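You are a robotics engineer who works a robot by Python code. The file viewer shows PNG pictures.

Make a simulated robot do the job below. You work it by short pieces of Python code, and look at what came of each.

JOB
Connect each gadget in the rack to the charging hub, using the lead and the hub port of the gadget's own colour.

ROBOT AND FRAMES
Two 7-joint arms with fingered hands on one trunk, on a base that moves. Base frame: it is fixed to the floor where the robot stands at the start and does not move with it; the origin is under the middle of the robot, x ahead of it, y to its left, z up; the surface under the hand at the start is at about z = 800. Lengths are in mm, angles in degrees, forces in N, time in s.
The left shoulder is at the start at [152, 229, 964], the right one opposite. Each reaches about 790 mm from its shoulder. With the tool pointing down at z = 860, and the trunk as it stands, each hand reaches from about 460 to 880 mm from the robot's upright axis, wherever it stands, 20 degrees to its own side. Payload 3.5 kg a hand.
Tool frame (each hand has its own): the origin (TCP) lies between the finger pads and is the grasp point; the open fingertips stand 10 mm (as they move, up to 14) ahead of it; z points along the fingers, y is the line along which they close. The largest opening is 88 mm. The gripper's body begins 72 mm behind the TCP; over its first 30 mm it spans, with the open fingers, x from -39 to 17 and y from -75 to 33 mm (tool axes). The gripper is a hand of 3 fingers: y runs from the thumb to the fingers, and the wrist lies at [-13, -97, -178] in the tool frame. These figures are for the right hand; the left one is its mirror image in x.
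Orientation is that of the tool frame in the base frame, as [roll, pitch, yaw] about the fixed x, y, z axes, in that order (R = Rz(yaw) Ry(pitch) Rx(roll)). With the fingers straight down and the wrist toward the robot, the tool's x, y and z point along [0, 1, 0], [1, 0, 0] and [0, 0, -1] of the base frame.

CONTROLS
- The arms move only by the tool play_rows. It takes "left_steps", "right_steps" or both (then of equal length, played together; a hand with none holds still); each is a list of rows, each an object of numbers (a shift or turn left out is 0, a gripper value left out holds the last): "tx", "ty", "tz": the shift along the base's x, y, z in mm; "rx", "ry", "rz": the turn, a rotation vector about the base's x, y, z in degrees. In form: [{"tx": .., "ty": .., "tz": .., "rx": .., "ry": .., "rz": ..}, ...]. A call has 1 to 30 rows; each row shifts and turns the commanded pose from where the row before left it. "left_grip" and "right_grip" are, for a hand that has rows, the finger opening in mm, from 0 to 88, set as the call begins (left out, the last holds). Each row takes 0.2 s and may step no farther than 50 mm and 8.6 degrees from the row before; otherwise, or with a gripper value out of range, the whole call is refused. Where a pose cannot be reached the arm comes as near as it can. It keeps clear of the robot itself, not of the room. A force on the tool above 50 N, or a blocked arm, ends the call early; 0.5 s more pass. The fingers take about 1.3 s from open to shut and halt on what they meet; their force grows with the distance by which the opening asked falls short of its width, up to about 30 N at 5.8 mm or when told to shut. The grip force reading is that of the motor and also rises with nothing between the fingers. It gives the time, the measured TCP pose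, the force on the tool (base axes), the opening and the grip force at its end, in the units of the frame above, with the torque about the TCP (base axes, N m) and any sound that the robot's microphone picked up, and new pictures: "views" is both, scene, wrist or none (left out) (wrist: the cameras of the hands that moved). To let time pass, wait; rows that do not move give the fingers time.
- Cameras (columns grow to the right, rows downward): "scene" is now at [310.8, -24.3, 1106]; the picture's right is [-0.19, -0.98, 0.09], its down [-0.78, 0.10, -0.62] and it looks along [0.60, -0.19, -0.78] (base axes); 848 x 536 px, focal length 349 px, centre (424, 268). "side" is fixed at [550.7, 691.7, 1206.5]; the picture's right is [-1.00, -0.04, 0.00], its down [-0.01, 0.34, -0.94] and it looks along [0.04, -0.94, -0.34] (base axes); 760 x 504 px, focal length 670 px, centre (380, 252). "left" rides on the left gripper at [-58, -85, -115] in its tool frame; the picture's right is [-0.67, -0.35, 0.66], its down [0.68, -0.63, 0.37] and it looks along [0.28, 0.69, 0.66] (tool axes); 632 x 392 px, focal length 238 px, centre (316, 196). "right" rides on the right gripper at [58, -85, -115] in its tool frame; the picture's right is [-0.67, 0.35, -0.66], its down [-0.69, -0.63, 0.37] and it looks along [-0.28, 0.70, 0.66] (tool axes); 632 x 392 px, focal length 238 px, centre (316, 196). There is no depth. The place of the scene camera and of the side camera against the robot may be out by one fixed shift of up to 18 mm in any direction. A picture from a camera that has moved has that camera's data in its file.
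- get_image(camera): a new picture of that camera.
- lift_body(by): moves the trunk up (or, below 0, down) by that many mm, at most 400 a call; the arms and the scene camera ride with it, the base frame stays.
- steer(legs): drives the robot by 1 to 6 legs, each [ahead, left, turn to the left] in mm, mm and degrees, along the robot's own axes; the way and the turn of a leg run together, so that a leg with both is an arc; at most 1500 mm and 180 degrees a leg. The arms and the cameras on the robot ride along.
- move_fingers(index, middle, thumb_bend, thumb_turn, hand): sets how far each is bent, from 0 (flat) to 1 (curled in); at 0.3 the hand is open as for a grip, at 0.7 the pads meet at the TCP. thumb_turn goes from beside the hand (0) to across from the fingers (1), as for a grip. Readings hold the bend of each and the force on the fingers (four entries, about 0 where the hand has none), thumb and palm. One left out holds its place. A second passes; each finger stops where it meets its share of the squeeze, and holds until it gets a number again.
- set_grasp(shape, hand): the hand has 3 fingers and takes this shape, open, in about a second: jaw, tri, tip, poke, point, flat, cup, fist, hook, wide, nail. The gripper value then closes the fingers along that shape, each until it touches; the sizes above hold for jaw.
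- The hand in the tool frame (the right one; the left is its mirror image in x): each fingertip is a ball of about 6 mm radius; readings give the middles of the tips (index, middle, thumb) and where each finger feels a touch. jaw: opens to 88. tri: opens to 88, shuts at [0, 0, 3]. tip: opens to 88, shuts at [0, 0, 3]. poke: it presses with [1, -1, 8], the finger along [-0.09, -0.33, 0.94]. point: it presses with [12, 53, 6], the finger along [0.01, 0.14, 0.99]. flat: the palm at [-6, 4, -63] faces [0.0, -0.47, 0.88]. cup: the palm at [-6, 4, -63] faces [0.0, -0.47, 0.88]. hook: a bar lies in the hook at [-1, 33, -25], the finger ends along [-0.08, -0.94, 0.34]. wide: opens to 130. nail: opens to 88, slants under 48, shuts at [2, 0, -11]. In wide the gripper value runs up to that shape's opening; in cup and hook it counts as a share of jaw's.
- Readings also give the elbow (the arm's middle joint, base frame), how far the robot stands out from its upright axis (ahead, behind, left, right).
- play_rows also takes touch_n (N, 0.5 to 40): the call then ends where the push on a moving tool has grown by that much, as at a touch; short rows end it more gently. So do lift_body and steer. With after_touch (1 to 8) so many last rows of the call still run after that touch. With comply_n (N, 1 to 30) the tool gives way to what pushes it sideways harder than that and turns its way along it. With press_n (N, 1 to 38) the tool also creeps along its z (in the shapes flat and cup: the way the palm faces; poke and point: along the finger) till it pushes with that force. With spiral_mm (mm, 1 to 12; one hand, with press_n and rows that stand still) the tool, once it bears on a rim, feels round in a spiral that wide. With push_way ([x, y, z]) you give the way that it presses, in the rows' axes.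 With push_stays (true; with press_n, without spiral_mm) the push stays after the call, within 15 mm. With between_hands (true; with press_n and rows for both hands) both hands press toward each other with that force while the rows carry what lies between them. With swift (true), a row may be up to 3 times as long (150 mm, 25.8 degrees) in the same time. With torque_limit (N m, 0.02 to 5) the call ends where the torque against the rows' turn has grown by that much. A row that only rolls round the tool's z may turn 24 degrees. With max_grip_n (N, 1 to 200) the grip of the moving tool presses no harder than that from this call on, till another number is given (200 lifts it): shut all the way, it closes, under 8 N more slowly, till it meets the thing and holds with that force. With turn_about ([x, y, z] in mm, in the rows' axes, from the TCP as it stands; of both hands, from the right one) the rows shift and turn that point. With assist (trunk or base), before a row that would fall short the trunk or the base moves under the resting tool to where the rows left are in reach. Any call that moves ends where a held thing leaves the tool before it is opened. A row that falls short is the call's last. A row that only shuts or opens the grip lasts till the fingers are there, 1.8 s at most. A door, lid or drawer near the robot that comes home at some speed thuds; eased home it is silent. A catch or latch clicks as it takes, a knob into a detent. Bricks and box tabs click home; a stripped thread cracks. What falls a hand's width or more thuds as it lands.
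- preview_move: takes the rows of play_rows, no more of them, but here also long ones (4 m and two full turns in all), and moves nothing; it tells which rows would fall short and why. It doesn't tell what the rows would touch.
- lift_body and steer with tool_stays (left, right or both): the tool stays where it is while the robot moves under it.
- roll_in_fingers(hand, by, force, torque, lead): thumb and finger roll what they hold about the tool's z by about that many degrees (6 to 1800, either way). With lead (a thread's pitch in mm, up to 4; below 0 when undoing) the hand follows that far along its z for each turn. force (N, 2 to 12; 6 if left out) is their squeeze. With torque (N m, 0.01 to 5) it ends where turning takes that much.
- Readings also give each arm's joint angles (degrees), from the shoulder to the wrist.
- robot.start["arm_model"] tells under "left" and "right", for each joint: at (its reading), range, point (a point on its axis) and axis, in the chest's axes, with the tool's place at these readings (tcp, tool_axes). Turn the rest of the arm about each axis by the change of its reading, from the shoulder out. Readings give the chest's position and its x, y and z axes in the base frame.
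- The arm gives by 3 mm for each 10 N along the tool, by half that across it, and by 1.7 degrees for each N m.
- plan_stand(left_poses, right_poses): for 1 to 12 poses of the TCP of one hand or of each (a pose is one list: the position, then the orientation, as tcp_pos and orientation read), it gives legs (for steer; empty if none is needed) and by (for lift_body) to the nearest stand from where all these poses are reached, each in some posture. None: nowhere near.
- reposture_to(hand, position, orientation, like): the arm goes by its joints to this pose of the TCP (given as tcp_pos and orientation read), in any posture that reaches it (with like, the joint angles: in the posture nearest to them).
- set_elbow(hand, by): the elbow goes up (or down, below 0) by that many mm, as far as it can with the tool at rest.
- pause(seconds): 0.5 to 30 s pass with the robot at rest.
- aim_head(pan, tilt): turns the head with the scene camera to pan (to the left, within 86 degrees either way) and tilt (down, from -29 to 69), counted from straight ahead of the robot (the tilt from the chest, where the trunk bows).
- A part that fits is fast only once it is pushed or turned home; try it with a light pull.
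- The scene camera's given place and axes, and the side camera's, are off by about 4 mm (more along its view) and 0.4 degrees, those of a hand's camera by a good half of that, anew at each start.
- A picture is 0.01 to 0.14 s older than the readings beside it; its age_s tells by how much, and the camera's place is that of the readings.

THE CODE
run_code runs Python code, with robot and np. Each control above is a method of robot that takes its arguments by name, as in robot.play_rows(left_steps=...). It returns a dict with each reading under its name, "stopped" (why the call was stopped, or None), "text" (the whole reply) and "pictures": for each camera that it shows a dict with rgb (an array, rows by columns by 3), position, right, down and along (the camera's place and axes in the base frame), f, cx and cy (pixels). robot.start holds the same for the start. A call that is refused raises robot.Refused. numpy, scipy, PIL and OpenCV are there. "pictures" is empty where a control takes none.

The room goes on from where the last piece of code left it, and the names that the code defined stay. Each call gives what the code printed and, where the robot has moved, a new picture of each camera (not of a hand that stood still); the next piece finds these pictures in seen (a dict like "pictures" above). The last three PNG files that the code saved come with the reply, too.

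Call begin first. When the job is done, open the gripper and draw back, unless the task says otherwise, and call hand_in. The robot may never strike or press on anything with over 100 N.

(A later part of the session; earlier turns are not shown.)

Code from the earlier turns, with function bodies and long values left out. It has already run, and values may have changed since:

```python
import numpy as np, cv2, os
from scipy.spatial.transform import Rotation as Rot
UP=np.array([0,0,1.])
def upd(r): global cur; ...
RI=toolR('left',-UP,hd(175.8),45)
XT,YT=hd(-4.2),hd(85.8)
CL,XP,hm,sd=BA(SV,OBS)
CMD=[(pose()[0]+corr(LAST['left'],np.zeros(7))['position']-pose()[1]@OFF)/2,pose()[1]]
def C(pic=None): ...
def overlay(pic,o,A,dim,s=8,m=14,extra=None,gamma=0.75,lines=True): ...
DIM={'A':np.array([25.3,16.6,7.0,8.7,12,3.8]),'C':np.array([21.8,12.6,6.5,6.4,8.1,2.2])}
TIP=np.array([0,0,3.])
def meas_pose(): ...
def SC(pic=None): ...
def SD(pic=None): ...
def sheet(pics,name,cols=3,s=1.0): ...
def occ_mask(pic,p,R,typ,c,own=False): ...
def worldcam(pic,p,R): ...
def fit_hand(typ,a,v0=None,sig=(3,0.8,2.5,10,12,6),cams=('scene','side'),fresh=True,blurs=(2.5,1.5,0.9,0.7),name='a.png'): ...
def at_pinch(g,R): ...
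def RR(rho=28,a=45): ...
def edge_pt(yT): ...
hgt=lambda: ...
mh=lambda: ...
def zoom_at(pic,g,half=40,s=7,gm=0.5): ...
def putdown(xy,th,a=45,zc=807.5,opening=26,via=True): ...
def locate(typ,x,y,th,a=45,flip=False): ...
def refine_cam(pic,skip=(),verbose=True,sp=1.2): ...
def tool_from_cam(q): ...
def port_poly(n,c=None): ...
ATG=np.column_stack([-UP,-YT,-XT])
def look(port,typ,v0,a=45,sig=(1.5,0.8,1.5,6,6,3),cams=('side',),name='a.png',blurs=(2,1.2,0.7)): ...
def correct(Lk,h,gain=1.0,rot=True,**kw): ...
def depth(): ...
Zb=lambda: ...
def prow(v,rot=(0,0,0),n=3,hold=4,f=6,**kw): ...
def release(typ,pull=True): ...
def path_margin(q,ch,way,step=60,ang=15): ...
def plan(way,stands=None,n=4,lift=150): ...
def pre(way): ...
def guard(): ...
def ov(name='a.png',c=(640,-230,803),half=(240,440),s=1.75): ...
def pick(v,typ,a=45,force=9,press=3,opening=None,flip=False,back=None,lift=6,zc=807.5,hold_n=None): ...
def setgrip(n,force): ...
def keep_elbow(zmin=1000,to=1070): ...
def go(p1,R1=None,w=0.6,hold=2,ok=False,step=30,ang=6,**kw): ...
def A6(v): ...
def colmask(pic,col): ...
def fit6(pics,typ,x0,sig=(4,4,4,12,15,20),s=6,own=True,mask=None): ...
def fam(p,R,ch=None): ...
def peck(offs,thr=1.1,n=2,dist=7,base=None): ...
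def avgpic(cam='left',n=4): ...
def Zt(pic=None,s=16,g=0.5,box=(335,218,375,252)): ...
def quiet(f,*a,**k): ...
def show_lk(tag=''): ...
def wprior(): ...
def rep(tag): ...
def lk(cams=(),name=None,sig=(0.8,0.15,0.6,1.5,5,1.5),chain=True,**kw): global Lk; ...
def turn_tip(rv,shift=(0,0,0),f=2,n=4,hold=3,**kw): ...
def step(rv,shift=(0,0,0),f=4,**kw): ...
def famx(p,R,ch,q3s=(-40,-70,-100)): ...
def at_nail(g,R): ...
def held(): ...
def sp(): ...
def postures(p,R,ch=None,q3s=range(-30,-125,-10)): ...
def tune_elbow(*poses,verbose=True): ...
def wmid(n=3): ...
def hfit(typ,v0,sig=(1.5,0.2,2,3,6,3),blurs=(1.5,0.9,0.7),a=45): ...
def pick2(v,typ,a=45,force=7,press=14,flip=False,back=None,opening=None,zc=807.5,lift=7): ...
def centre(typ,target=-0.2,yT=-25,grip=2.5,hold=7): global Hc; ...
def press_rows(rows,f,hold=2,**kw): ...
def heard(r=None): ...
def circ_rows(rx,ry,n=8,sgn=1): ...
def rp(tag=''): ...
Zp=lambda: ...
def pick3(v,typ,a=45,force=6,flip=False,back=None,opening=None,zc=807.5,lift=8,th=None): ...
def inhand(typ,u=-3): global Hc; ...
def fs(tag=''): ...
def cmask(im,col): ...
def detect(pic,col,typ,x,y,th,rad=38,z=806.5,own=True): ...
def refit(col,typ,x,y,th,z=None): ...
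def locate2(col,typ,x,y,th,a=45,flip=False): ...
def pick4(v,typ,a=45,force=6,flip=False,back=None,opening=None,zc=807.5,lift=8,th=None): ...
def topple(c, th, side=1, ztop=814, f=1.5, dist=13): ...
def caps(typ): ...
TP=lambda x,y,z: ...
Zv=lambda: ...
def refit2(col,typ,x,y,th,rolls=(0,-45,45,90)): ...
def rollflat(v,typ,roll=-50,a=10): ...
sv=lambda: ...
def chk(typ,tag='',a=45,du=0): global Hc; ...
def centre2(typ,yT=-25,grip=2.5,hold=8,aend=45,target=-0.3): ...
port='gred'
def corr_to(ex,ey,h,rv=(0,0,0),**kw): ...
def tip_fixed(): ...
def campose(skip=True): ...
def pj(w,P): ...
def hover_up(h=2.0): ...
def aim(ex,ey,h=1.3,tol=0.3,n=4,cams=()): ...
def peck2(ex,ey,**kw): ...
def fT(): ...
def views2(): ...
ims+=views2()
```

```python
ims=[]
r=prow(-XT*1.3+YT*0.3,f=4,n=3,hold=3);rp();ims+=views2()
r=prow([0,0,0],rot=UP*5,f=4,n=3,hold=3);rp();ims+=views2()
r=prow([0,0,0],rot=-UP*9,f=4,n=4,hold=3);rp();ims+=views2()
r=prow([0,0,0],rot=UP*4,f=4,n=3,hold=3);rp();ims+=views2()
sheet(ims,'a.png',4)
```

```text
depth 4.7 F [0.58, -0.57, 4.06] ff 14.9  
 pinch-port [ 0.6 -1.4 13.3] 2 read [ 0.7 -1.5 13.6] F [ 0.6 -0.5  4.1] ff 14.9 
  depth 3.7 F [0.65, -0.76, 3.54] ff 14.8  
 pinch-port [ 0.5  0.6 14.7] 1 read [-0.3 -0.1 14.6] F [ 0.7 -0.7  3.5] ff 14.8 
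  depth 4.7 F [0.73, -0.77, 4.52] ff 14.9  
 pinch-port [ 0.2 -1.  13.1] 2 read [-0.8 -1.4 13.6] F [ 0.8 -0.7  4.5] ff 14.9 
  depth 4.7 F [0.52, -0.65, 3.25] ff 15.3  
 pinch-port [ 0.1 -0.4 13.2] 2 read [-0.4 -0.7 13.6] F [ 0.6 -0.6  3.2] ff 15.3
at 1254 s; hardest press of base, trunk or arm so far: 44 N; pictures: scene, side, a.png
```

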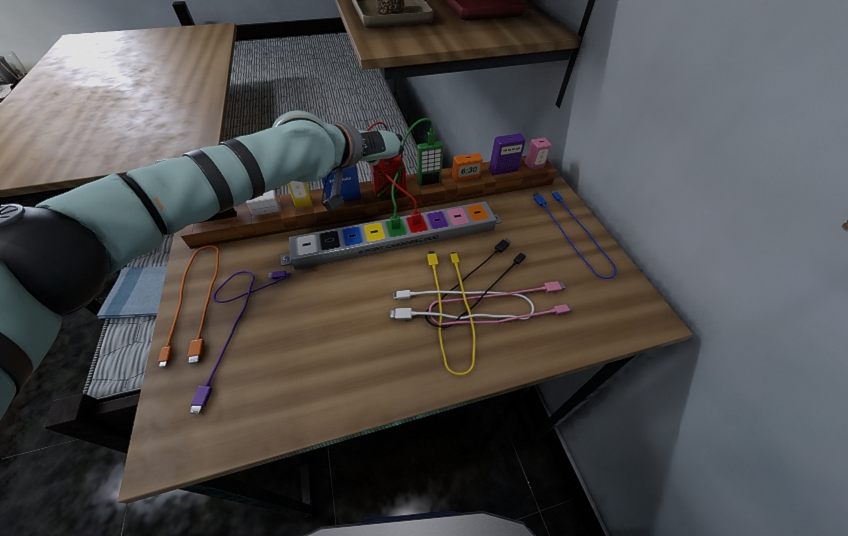

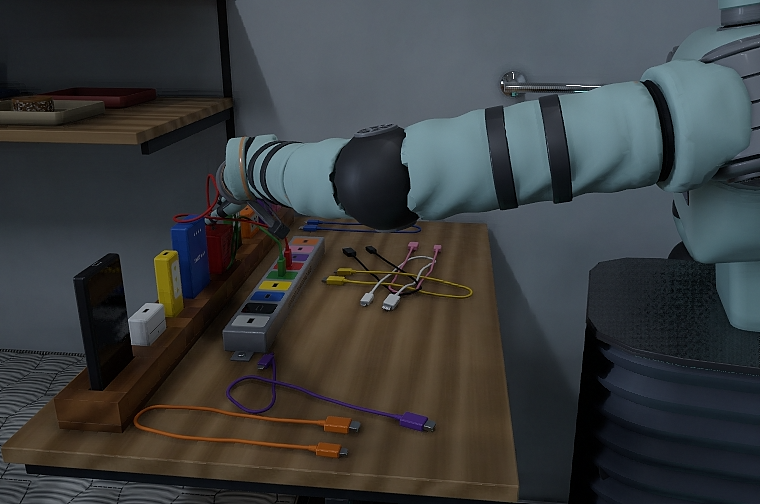

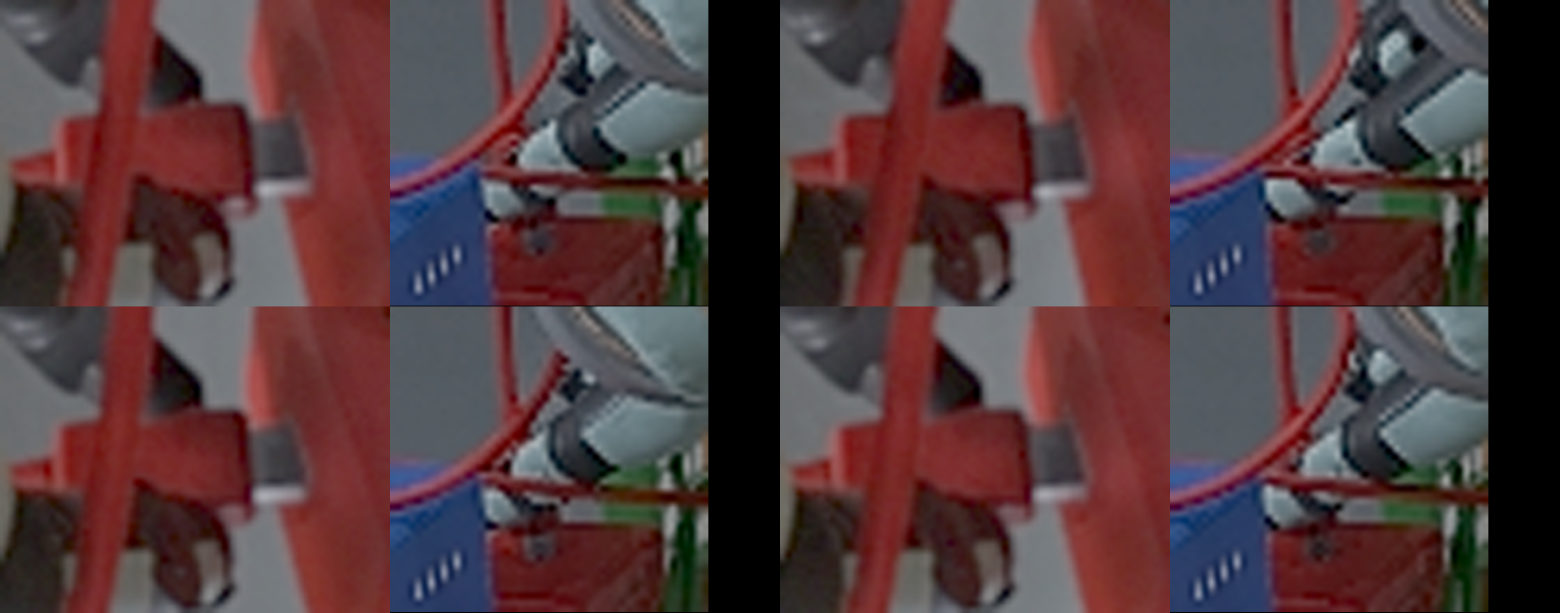

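```python
w=avgpic(n=6);Wc=C(w);Wc['position']=(Wc['position']+worldcam(Wc,*meas_pose())['position'])/2;Wc,n=refine_cam(Wc,skip=(port,))
S_=SD(avgpic('side',6));K_=SC(avgpic('scene',6))
p,R=tool_from_cam(Wc)
def anch(v,i=0):
    A=Rot.from_rotvec(np.radians(XT*v[3]+YT*v[4]+UP*v[5])).as_matrix()@ATG
    tip=XP[port]+XT*v[0]+YT*v[1]+UP*v[2]
    return tip-A[:,0]*DIM['C'][3],A,DIM['C']
v=np.array([0,0,-0.5,0,0,0.])
sheet([overlay(Wc,*anch(v),s=12,m=8,gamma=0.5,extra=[port_poly(port)]),overlay(Wc,*anch(v),s=12,m=8,gamma=0.5,lines=False)],'a.png',2)
print(np.degrees(Rot.from_matrix(R@RI.T).as_rotvec()),cur['left_fingertips'],cur['left_touch'])
```

```text
cam fix [ 0.5  0.1 -0.2] 2 rms 0.0
[-13.9   2.2  -2.4] [[-0.8, 8.4, 4.6], [7.3, -2.4, -49.7], [5.0, -11.5, 1.3]] [[0.1, 5.0, 2.6], None, [4.0, -7.2, 1.3]]
at 1254 s; hardest press of base, trunk or arm so far: 44 N; pictures: a.png
```

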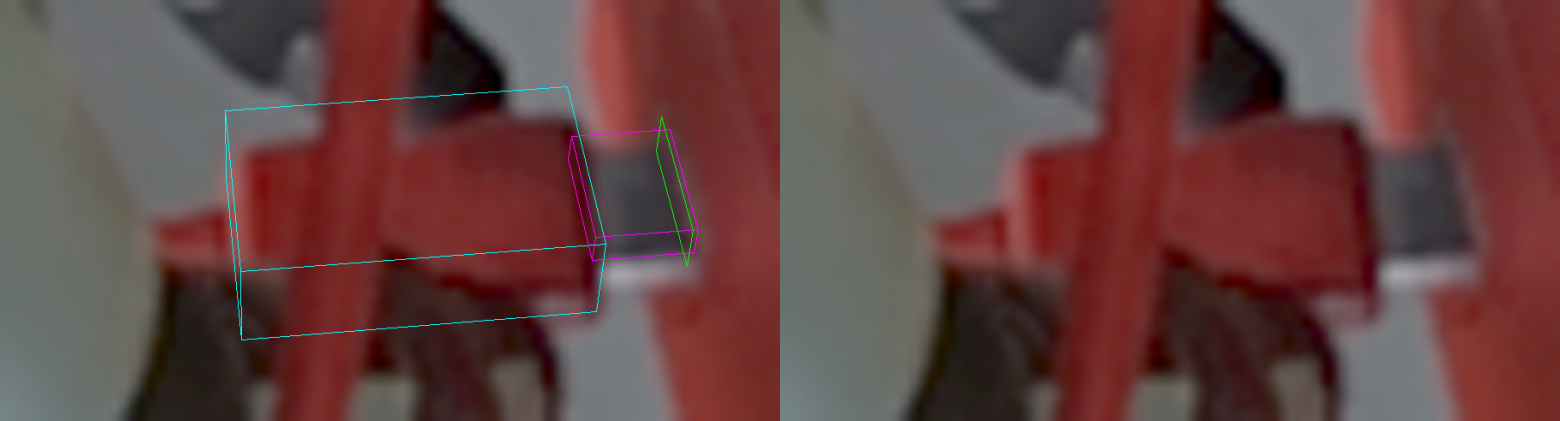

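```python
ims=[]
r=press_rows(circ_rows(2,2),4,hold=3);rp();ims+=views2()
r=prow(XT*0.8-YT*0.3,f=5,n=2,hold=1);r=press_rows(circ_rows(1.8,1.8,sgn=-1),5,hold=3);rp();ims+=views2()
sheet(ims,'a.png',2)
```

```text
pinch-port [ 0.4 -0.8 12.8] 2 read [ 0.1 -0.9 13.1] F [ 0.3 -0.2  4.5] ff 15.1 
  depth 5.3 F None ff 15.2  
 pinch-port [ 2.  -1.1 12.3] 2 read [ 1.  -1.3 12.2] F [ 0.3 -0.3  4.2] ff 15.5
at 1260 s; hardest press of base, trunk or arm so far: 44 N; pictures: scene, side, a.png
```

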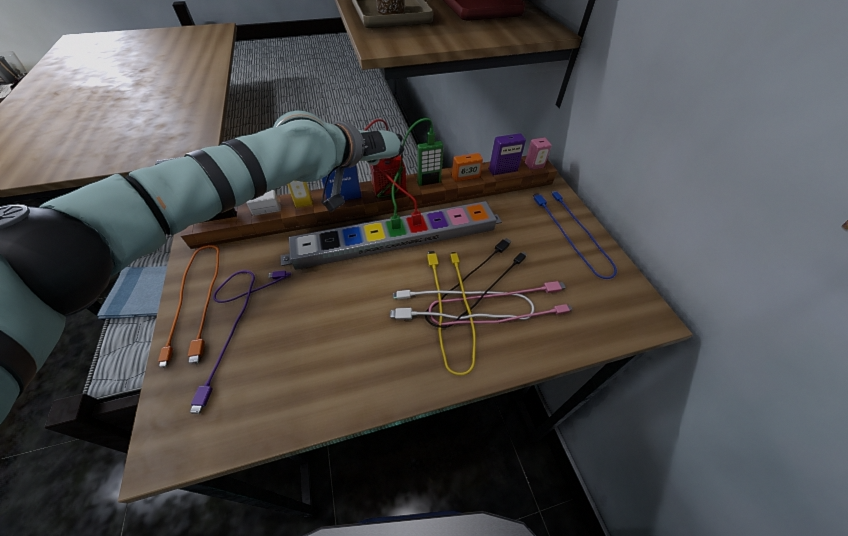

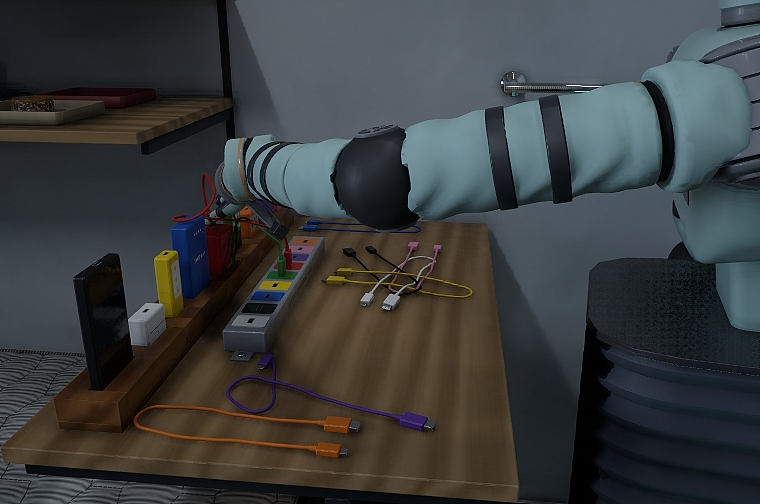

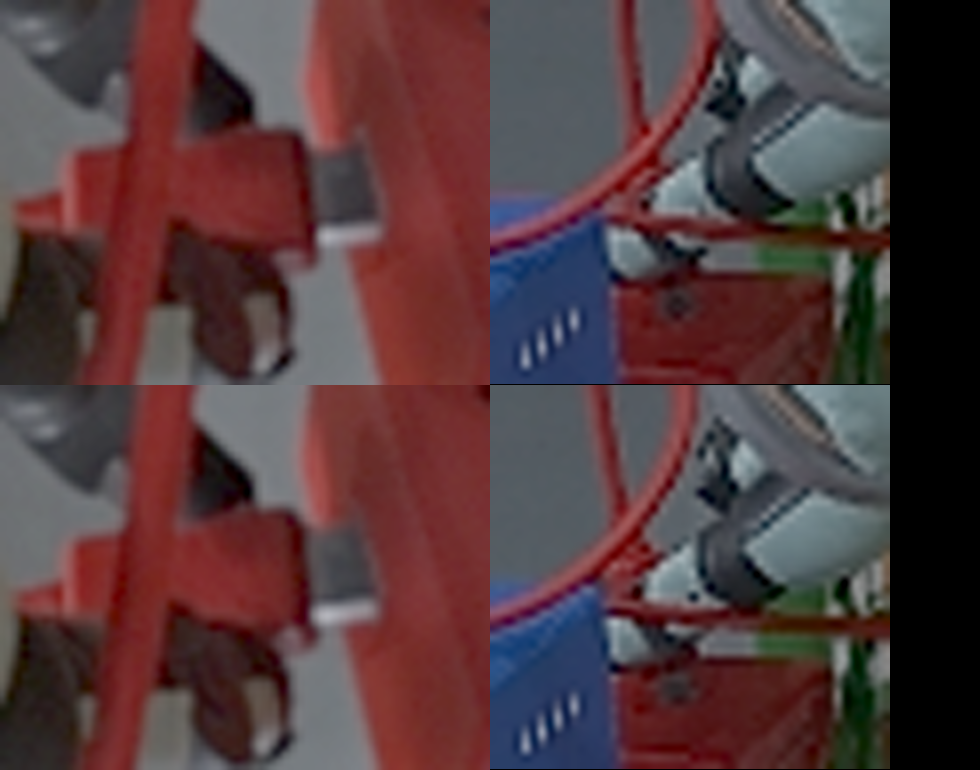

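```python
ims=[]
r=prow([0,0,0],f=1.5,n=1,hold=4);rp()
for sh,rot in ((-XT*0.7-YT*0.9,XT*2),(-YT*0.9,XT*2),(-YT*0.7,XT*1)):
    r=prow(sh,rot=rot,f=1.5,n=3,hold=3);rp();ims+=views2()
sheet(ims,'a.png',2)
```

```text
depth 4.7 F [0.2, -0.02, 3.01] ff 15.4  
 pinch-port [ 1.7 -0.4 13.5] 2 read [ 0.4 -0.5 13.5] F [ 0.2 -0.   3. ] ff 15.4 
  depth 4.8 F [0.47, 0.06, 1.81] ff 15.1  
 pinch-port [ 0.9 -1.4 13.4] 2 read [ 0.8 -1.2 13.4] F [0.5 0.1 1.8] ff 15.1 
  depth 4.9 F [0.66, 0.61, 1.5] ff 14.9  
 pinch-port [ 0.7 -1.9 13.2] 2 read [ 0.6 -1.  13.4] F [0.6 0.7 1.5] ff 14.9 
  depth 6.0 F [0.55, 1.14, 1.72] ff 14.8  
 pinch-port [ 0.6 -3.  13.1] 2 read [ 0.4 -2.5 12.3] F [0.5 1.2 1.7] ff 14.8
at 1266 s; hardest press of base, trunk or arm so far: 44 N; pictures: scene, left, side, a.png
```

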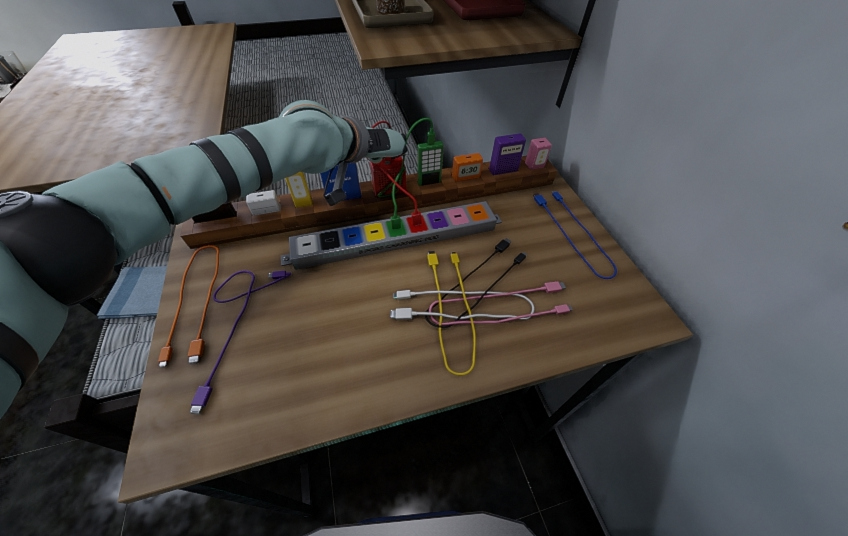

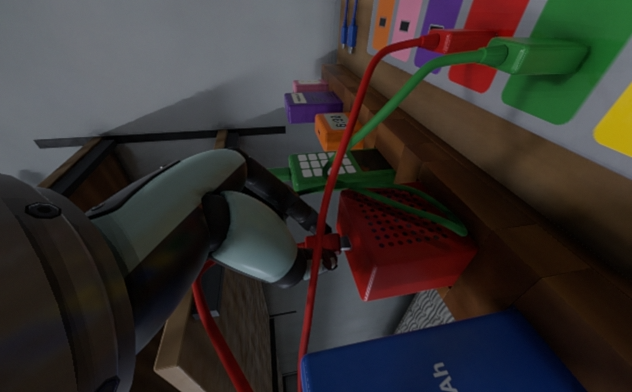

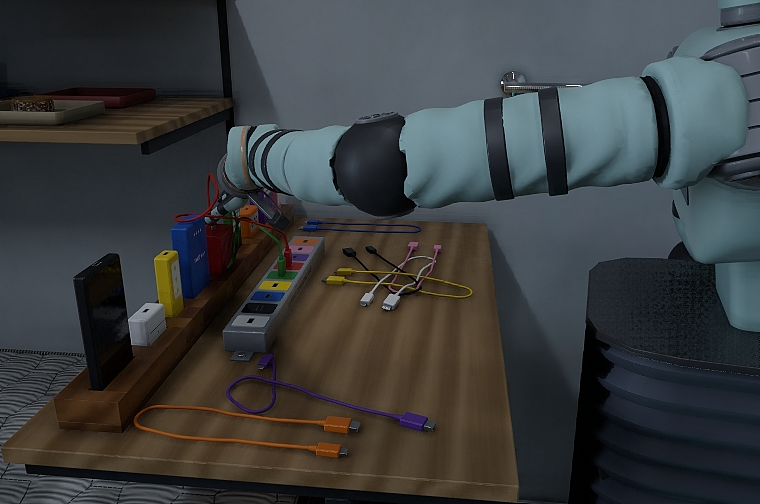

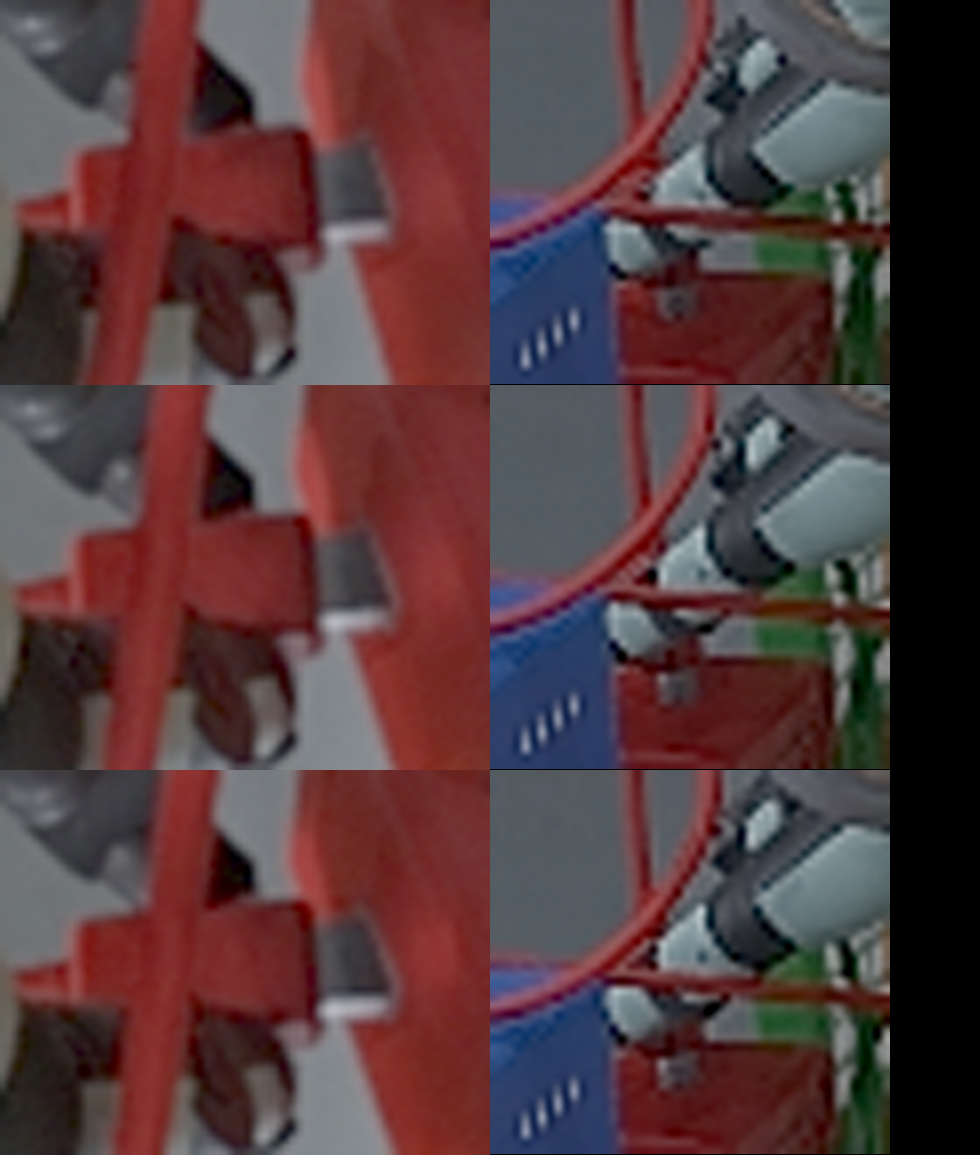

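```python
ims=[]
r=prow(YT*0.9,rot=-XT*1.5,f=3,n=3,hold=3);rp();ims+=views2()[:1]
for f in (6,8):
    r=prow([0,0,0],f=f,n=1,hold=6);rp();ims+=views2()[:1];print(cur['left_fingertips'])
    if heard(): break
sheet(ims,'a.png',3)
```

```text
depth 5.3 F [0.43, 0.35, 2.98] ff 15.0  
 pinch-port [ 0.8 -1.9 13. ] 2 read [ 0.2 -2.1 12.9] F [0.4 0.4 3. ] ff 15.0 
  depth 7.3 F [1.19, -0.02, 5.04] ff 14.5  
 pinch-port [ 0.2 -2.1 11.6] 2 read [-1.1 -1.9 10.9] F [1.2 0.1 5. ] ff 14.5 
[[-0.8, 8.4, 4.6], [7.3, -2.4, -49.7], [6.0, -10.2, 1.7]]
  depth 7.1 F [1.27, -1.05, 6.94] ff 14.3  
 pinch-port [ 0.4 -2.7 10.9] 2 read [ 0.2 -2.8 11.2] F [ 1.3 -1.   6.9] ff 14.3 
[[-0.8, 8.4, 4.6], [7.3, -2.4, -49.7], [7.2, -9.4, 0.7]]
at 1271 s; hardest press of base, trunk or arm so far: 44 N; pictures: scene, side, a.png
```

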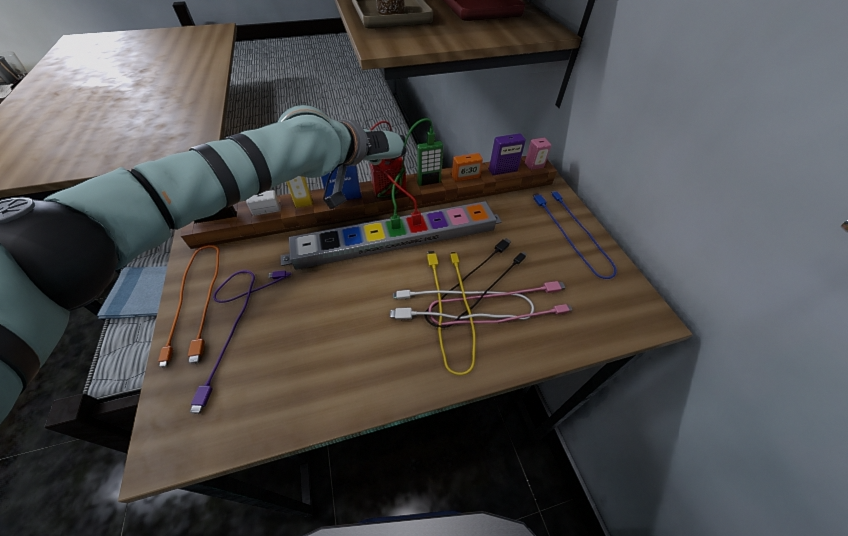

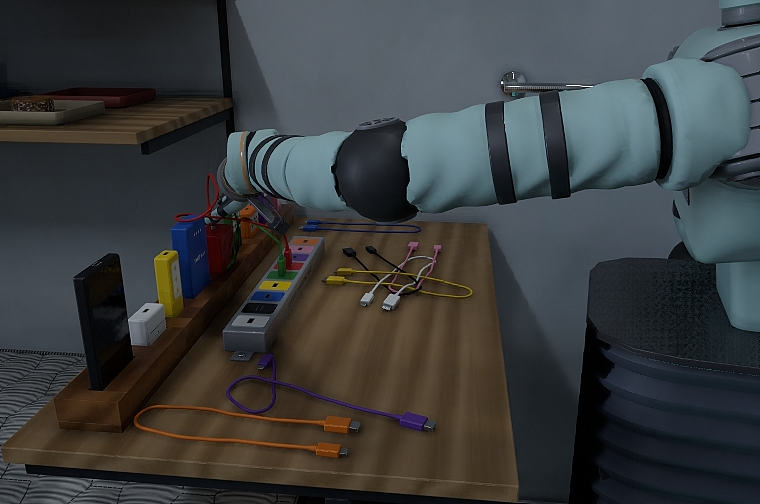

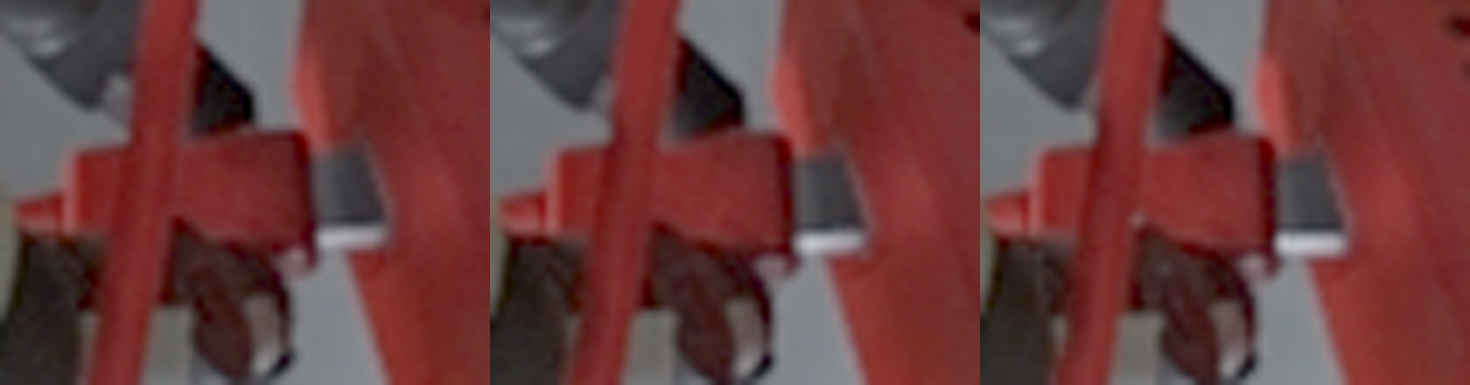

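```python
ims=[]
def tiprot(rv,shift=(0,0,0),f=2.5,h=13.,n=3,hold=3,**kw):
    # turn about the plug's tip, h mm under the pinch
    dR=Rot.from_rotvec(np.radians(rv)).as_matrix();arm=-CMD[1]@TIP+UP*h
    return prow(dR@arm-arm+np.array(shift,float),rot=rv,n=n,f=f,hold=hold,**kw)
r=prow([0,0,0],f=2.5,n=1,hold=5);rp();ims+=views2()
r=tiprot(-YT*4,shift=-XT*0.5);rp();ims+=views2()
r=tiprot(-YT*3-XT*2,shift=-YT*0.2);rp();ims+=views2()
r=tiprot(-XT*3,shift=-YT*0.2);rp();ims+=views2()
sheet(ims,'a.png',4)
```

```text
depth 6.1 F [0.92, -0.37, 4.37] ff 15.1  
 pinch-port [ 0.8 -2.6 11.9] 2 read [ 0.2 -3.  12.1] F [ 0.9 -0.3  4.4] ff 15.1 
  depth 6.3 F [0.62, -0.14, 2.22] ff 15.2  
 pinch-port [-0.6 -1.5 12.7] 2 read [-0.7 -1.4 12.2] F [ 0.6 -0.1  2.2] ff 15.2 
  depth 6.1 F [1.09, 0.58, 3.1] ff 14.9  
 pinch-port [-2.  -1.2 12.7] 1 read [-1.8 -1.  12.4] F [1.  0.7 3.1] ff 14.9 
  depth 5.3 F [0.4, 1.12, 2.45] ff 14.8  
 pinch-port [-1.5 -0.3 12.7] 1 read [-2.3 -0.9 13.3] F [0.3 1.1 2.4] ff 14.8
at 1276 s; hardest press of base, trunk or arm so far: 44 N; pictures: scene, left, side, a.png
```

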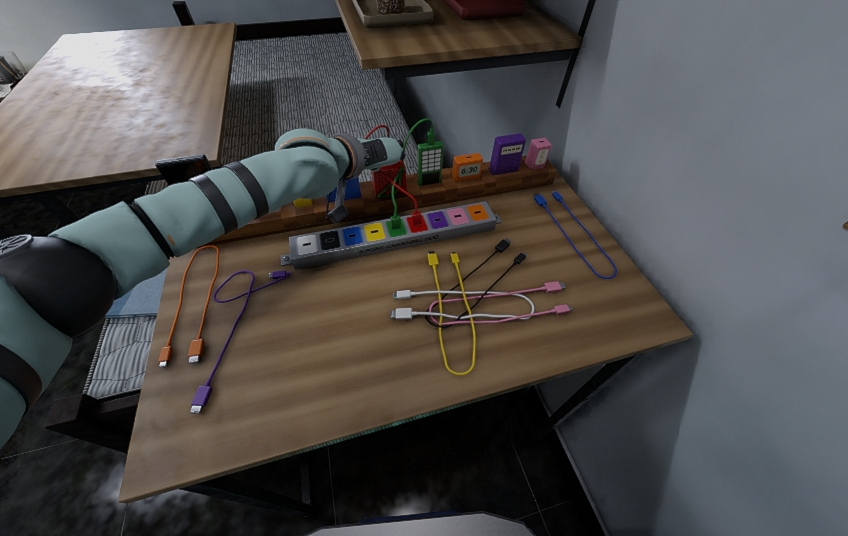

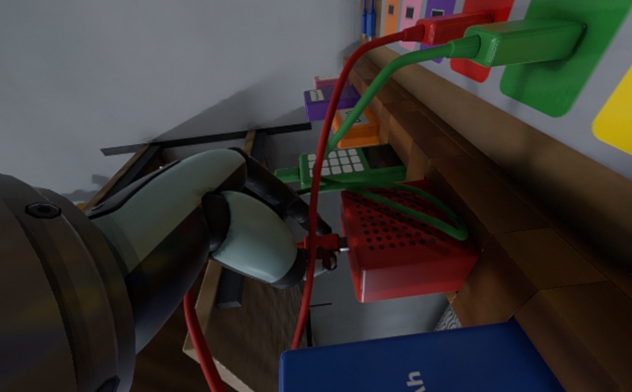

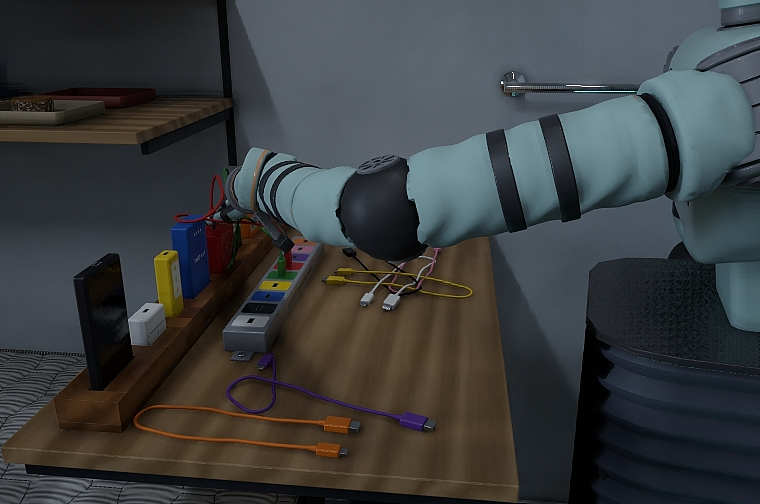

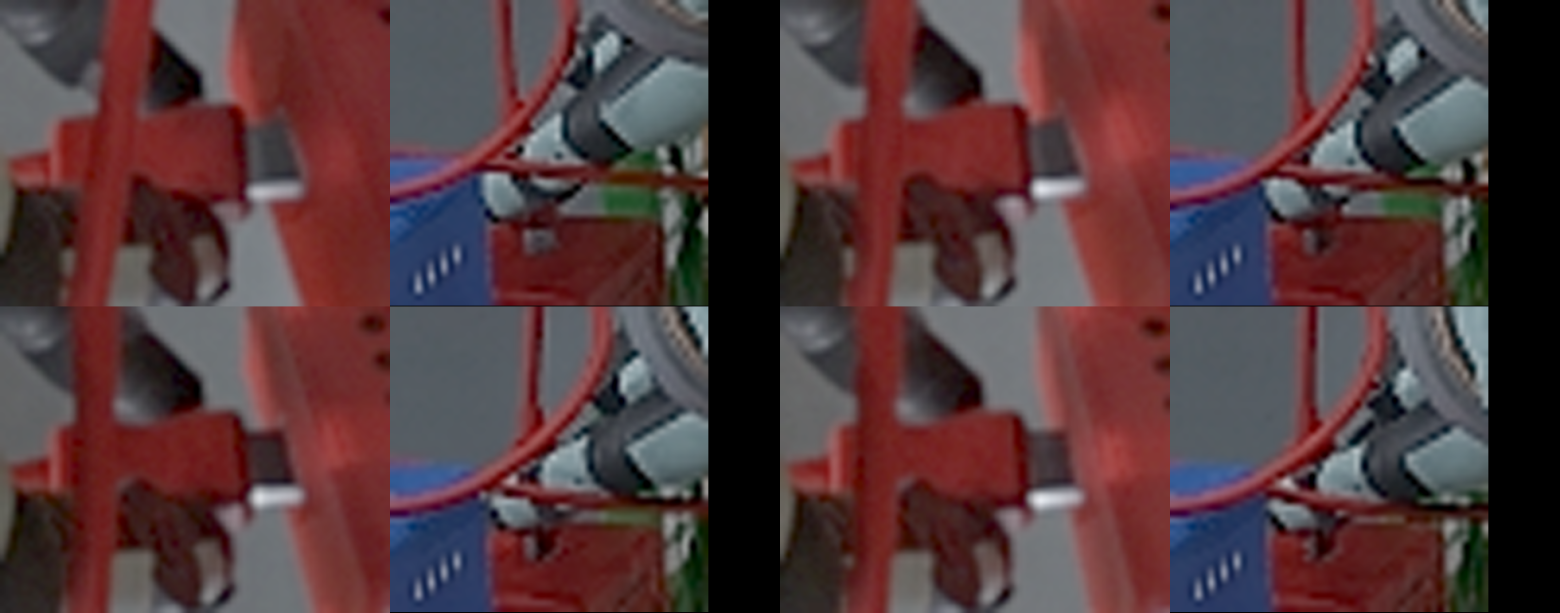

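```python
ims=[]
r=tiprot(UP*4+YT*1.5+XT*1.5,shift=-XT*0.2,f=3);rp();ims+=views2()
r=tiprot(UP*4,f=3);rp();ims+=views2()
r=press_rows(circ_rows(0.9,0.9,n=4),3,hold=2);rp();ims+=views2()
r=tiprot(UP*4,f=3);rp();ims+=views2()
print(np.degrees(Rot.from_matrix(CMD[1]@RI.T).as_rotvec()))
sheet(ims,'a.png',4)
```

```text
depth 6.9 F [0.31, 1.4, 2.57] ff 14.9  
 pinch-port [-1.9 -2.7 12.2] 1 read [-2.3 -2.2 11.6] F [0.2 1.4 2.6] ff 14.9 
  depth 6.8 F [0.19, 0.05, 2.65] ff 15.2  
 pinch-port [-2.6 -1.3 11.7] 0 read [-2.4 -1.5 11.7] F [0.2 0.1 2.6] ff 15.2 
 pinch-port [-1.8 -1.8 11.1] 0 read [-1.9 -2.1 11.2] F [0.4 0.1 3.1] ff 14.8 
  depth 7.1 F [0.73, 0.53, 2.83] ff 14.8  
 pinch-port [-2.4 -1.7 11.8] 0 read [-2.6 -2.  11.4] F [0.7 0.6 2.8] ff 14.8 
[-13.6  -4.7   9.3]
at 1282 s; hardest press of base, trunk or arm so far: 44 N; pictures: scene, left, side, a.png
```

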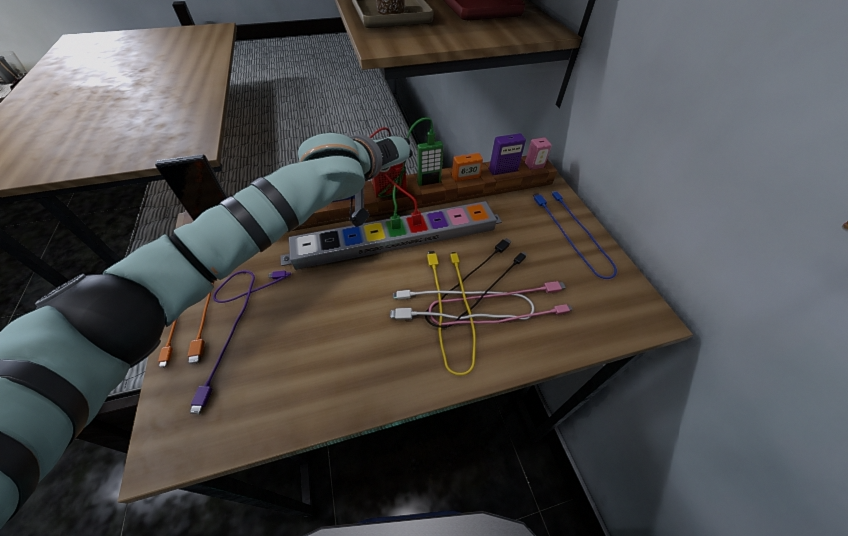

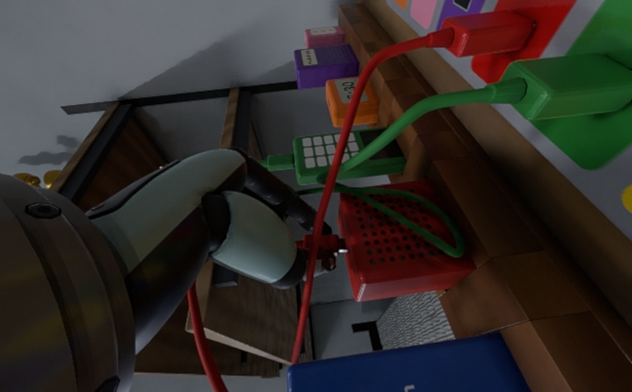

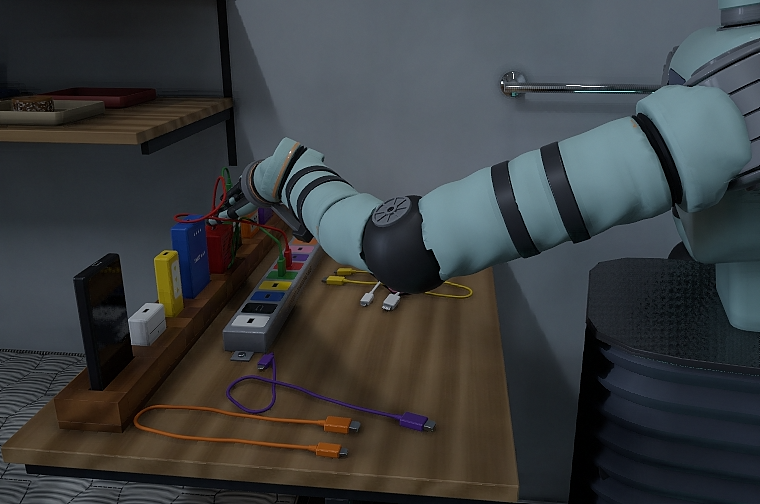

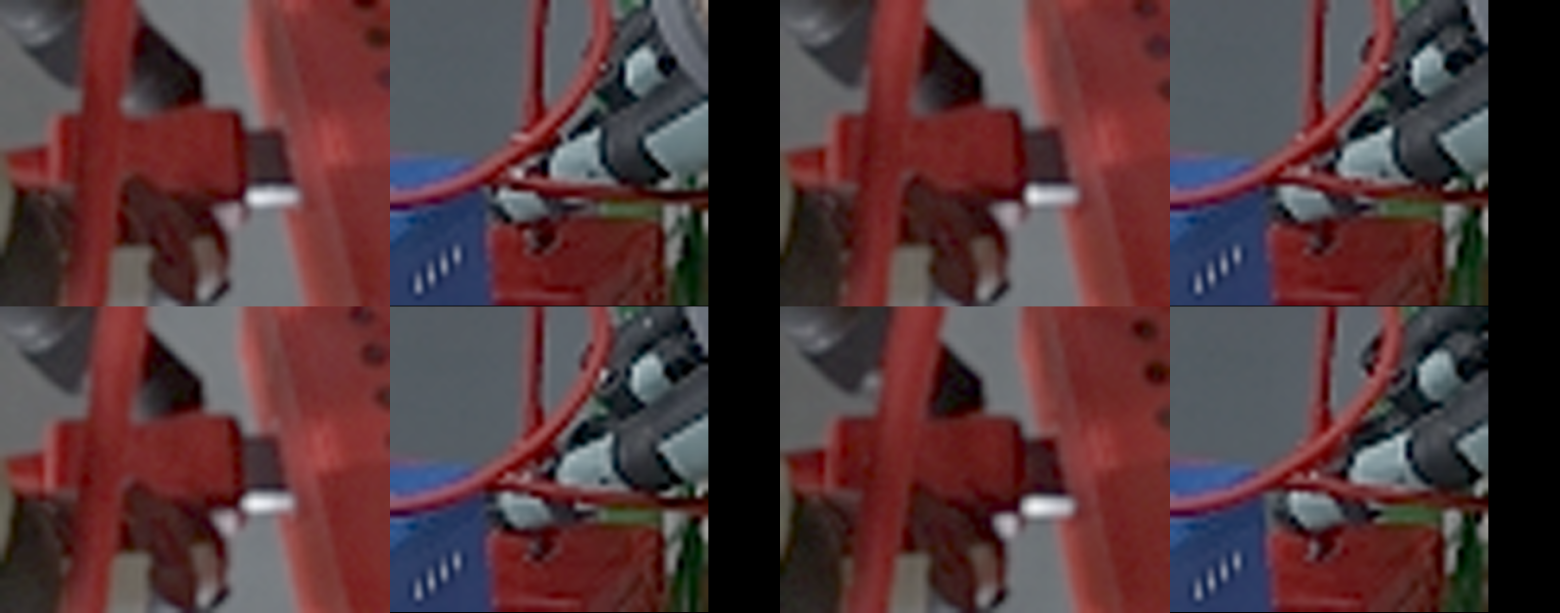

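```python
ims=[]
r=tiprot(YT*3-UP*2,shift=XT*0.2,f=3.5);rp();ims+=views2()
r=tiprot(YT*2-XT*2,shift=YT*0.3,f=4);rp();ims+=views2()
r=press_rows(circ_rows(0.9,0.9,n=4),4,hold=2);rp();ims+=views2()
r=prow(YT*0.6,f=6,n=2,hold=4);rp();ims+=views2()
print(np.degrees(Rot.from_matrix(CMD[1]@RI.T).as_rotvec()),cur['left_elbow'],cur['left_fingertips'])
sheet(ims,'a.png',4)
```

```text
depth 7.2 F [0.23, 0.26, 4.12] ff 14.7  
 pinch-port [-2.2 -1.8 11.1] 0 read [-2.1 -1.9 11.2] F [0.2 0.3 4.1] ff 14.7 
  depth 7.4 F [-0.44, -0.28, 3.8] ff 15.0  
 pinch-port [-0.9 -1.8 11. ] 1 read [-0.9 -2.1 10.9] F [-0.4 -0.3  3.8] ff 15.0 
 pinch-port [-0.6 -1.8 10.9] 1 read [-0.5 -2.1 10.8] F [-0.4 -0.3  3.4] ff 15.1 
  depth 8.0 F [-0.04, -1.1, 5.95] ff 15.2  
 pinch-port [-1.3 -2.   9.9] 1 read [-1.5 -1.9 10.3] F [ 0.  -1.1  6. ] ff 15.2 
[-14.9   0.7   8. ] [542.3, 100.7, 1012.7] [[-0.8, 8.4, 4.6], [7.3, -2.4, -49.7], [5.7, -9.3, 0.6]]
at 1288 s; hardest press of base, trunk or arm so far: 44 N; pictures: scene, left, side, a.png
```

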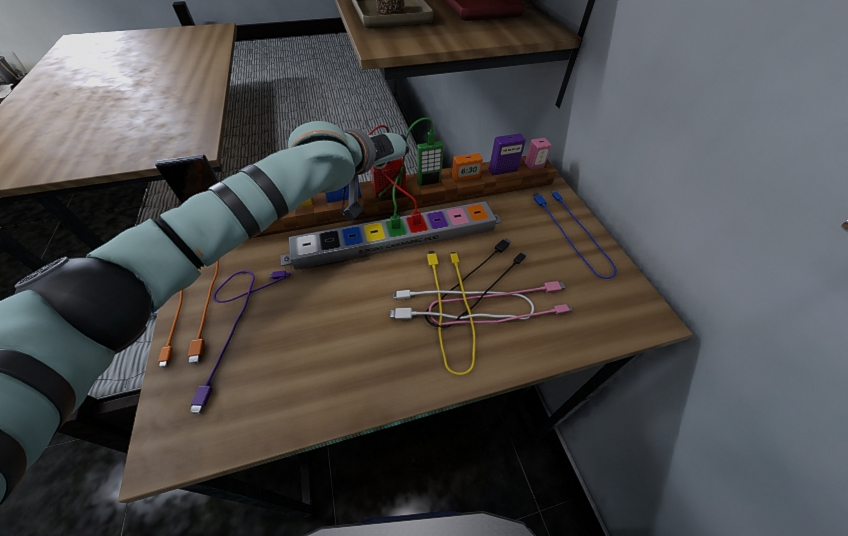

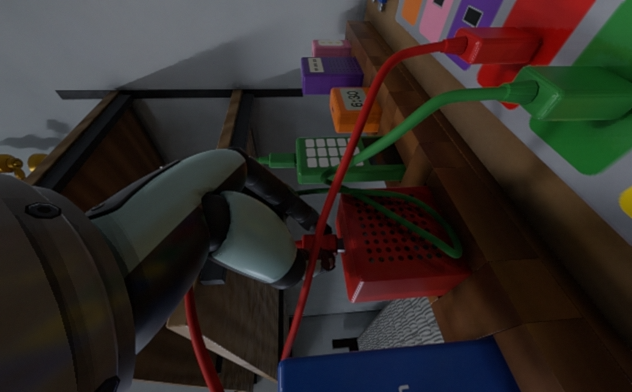

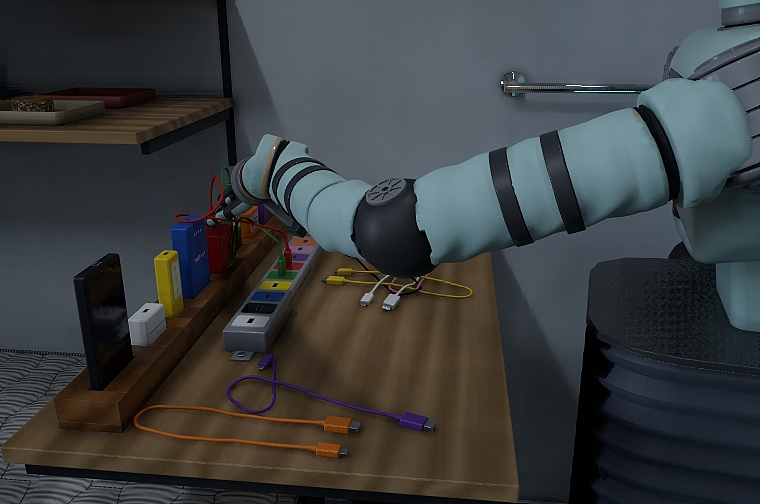

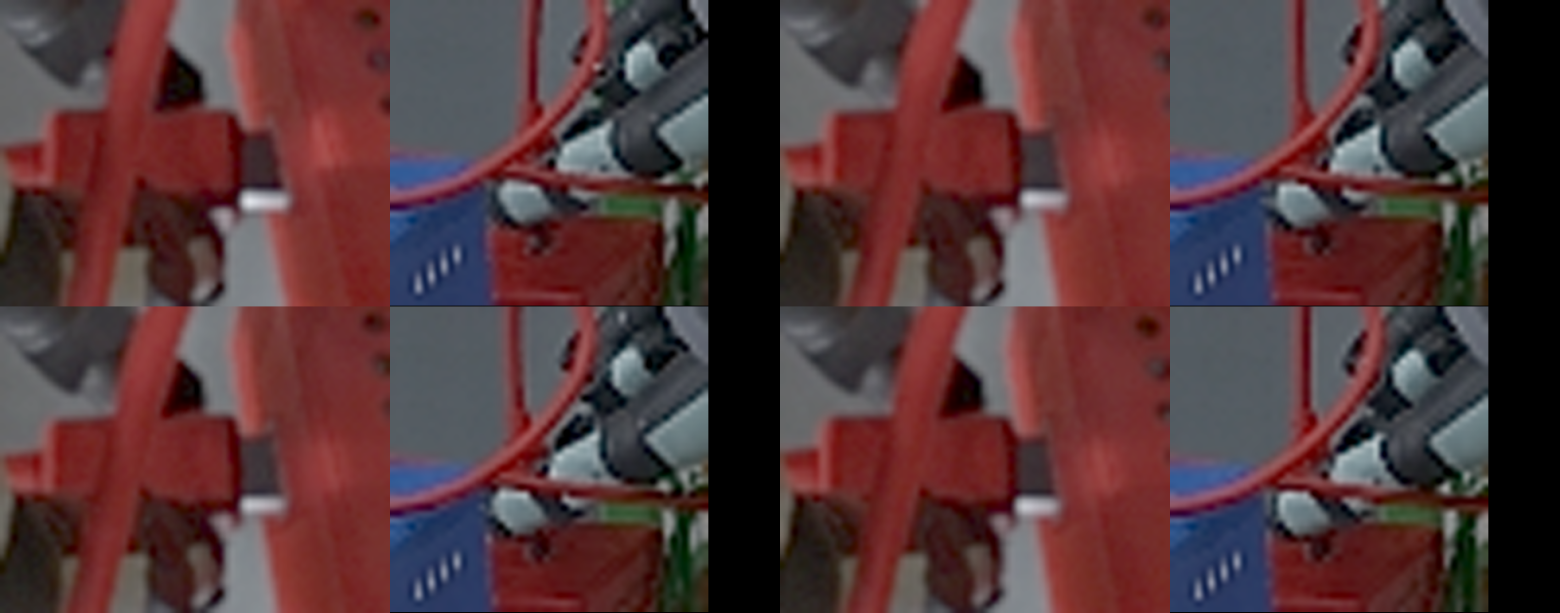

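```python
ims=[]
r=tiprot(-XT*2.5,shift=YT*0.4+XT*0.2,f=5,h=11,left_grip=0,max_grip_n=20);rp();ims+=views2()
for f in (8,11,13):
    r=prow(YT*0.3,f=f,n=1,hold=6);rp();ims+=views2();print(cur['left_fingertips'])
    if heard(): break
sheet(ims,'a.png',4)
```

```text
depth 8.1 F [-0.26, -2.34, 4.22] ff 20.8  
 pinch-port [-1.4 -0.4 10.2] 1 read [-2.2 -1.2 10.2] F [-0.1 -2.4  4.2] ff 20.8 
  depth 10.4 F [-0.17, -3.4, 6.81] ff 21.1  
 pinch-port [-1.8 -2.   7.8] 1 read [-2.4 -2.4  8. ] F [ 0.1 -3.4  6.8] ff 21.1 
[[-2.6, 7.7, 3.5], [7.3, -2.4, -49.7], [8.6, -6.4, 1.0]]
  depth 13.9 F [-0.6, -4.43, 8.74] ff 21.3  
 pinch-port [-2.2 -2.7  4.8] 1 read [-2.6 -2.2  4.4] F [-0.3 -4.5  8.7] ff 21.3 
[[-2.6, 7.7, 3.5], [7.3, -2.4, -49.7], [10.8, -5.1, -1.3]]
  depth 13.2 F [-0.62, -4.09, 12.68] ff 25.5  
 pinch-port [-2.6 -1.2  5.2] 1 read [-2.8 -1.2  5.2] F [-0.3 -4.1 12.7] ff 25.5 
[[-2.6, 7.7, 3.5], [7.3, -2.4, -49.7], [10.8, -5.1, -1.3]]
at 1295 s; hardest press of base, trunk or arm so far: 44 N; pictures: scene, left, side, a.png
```

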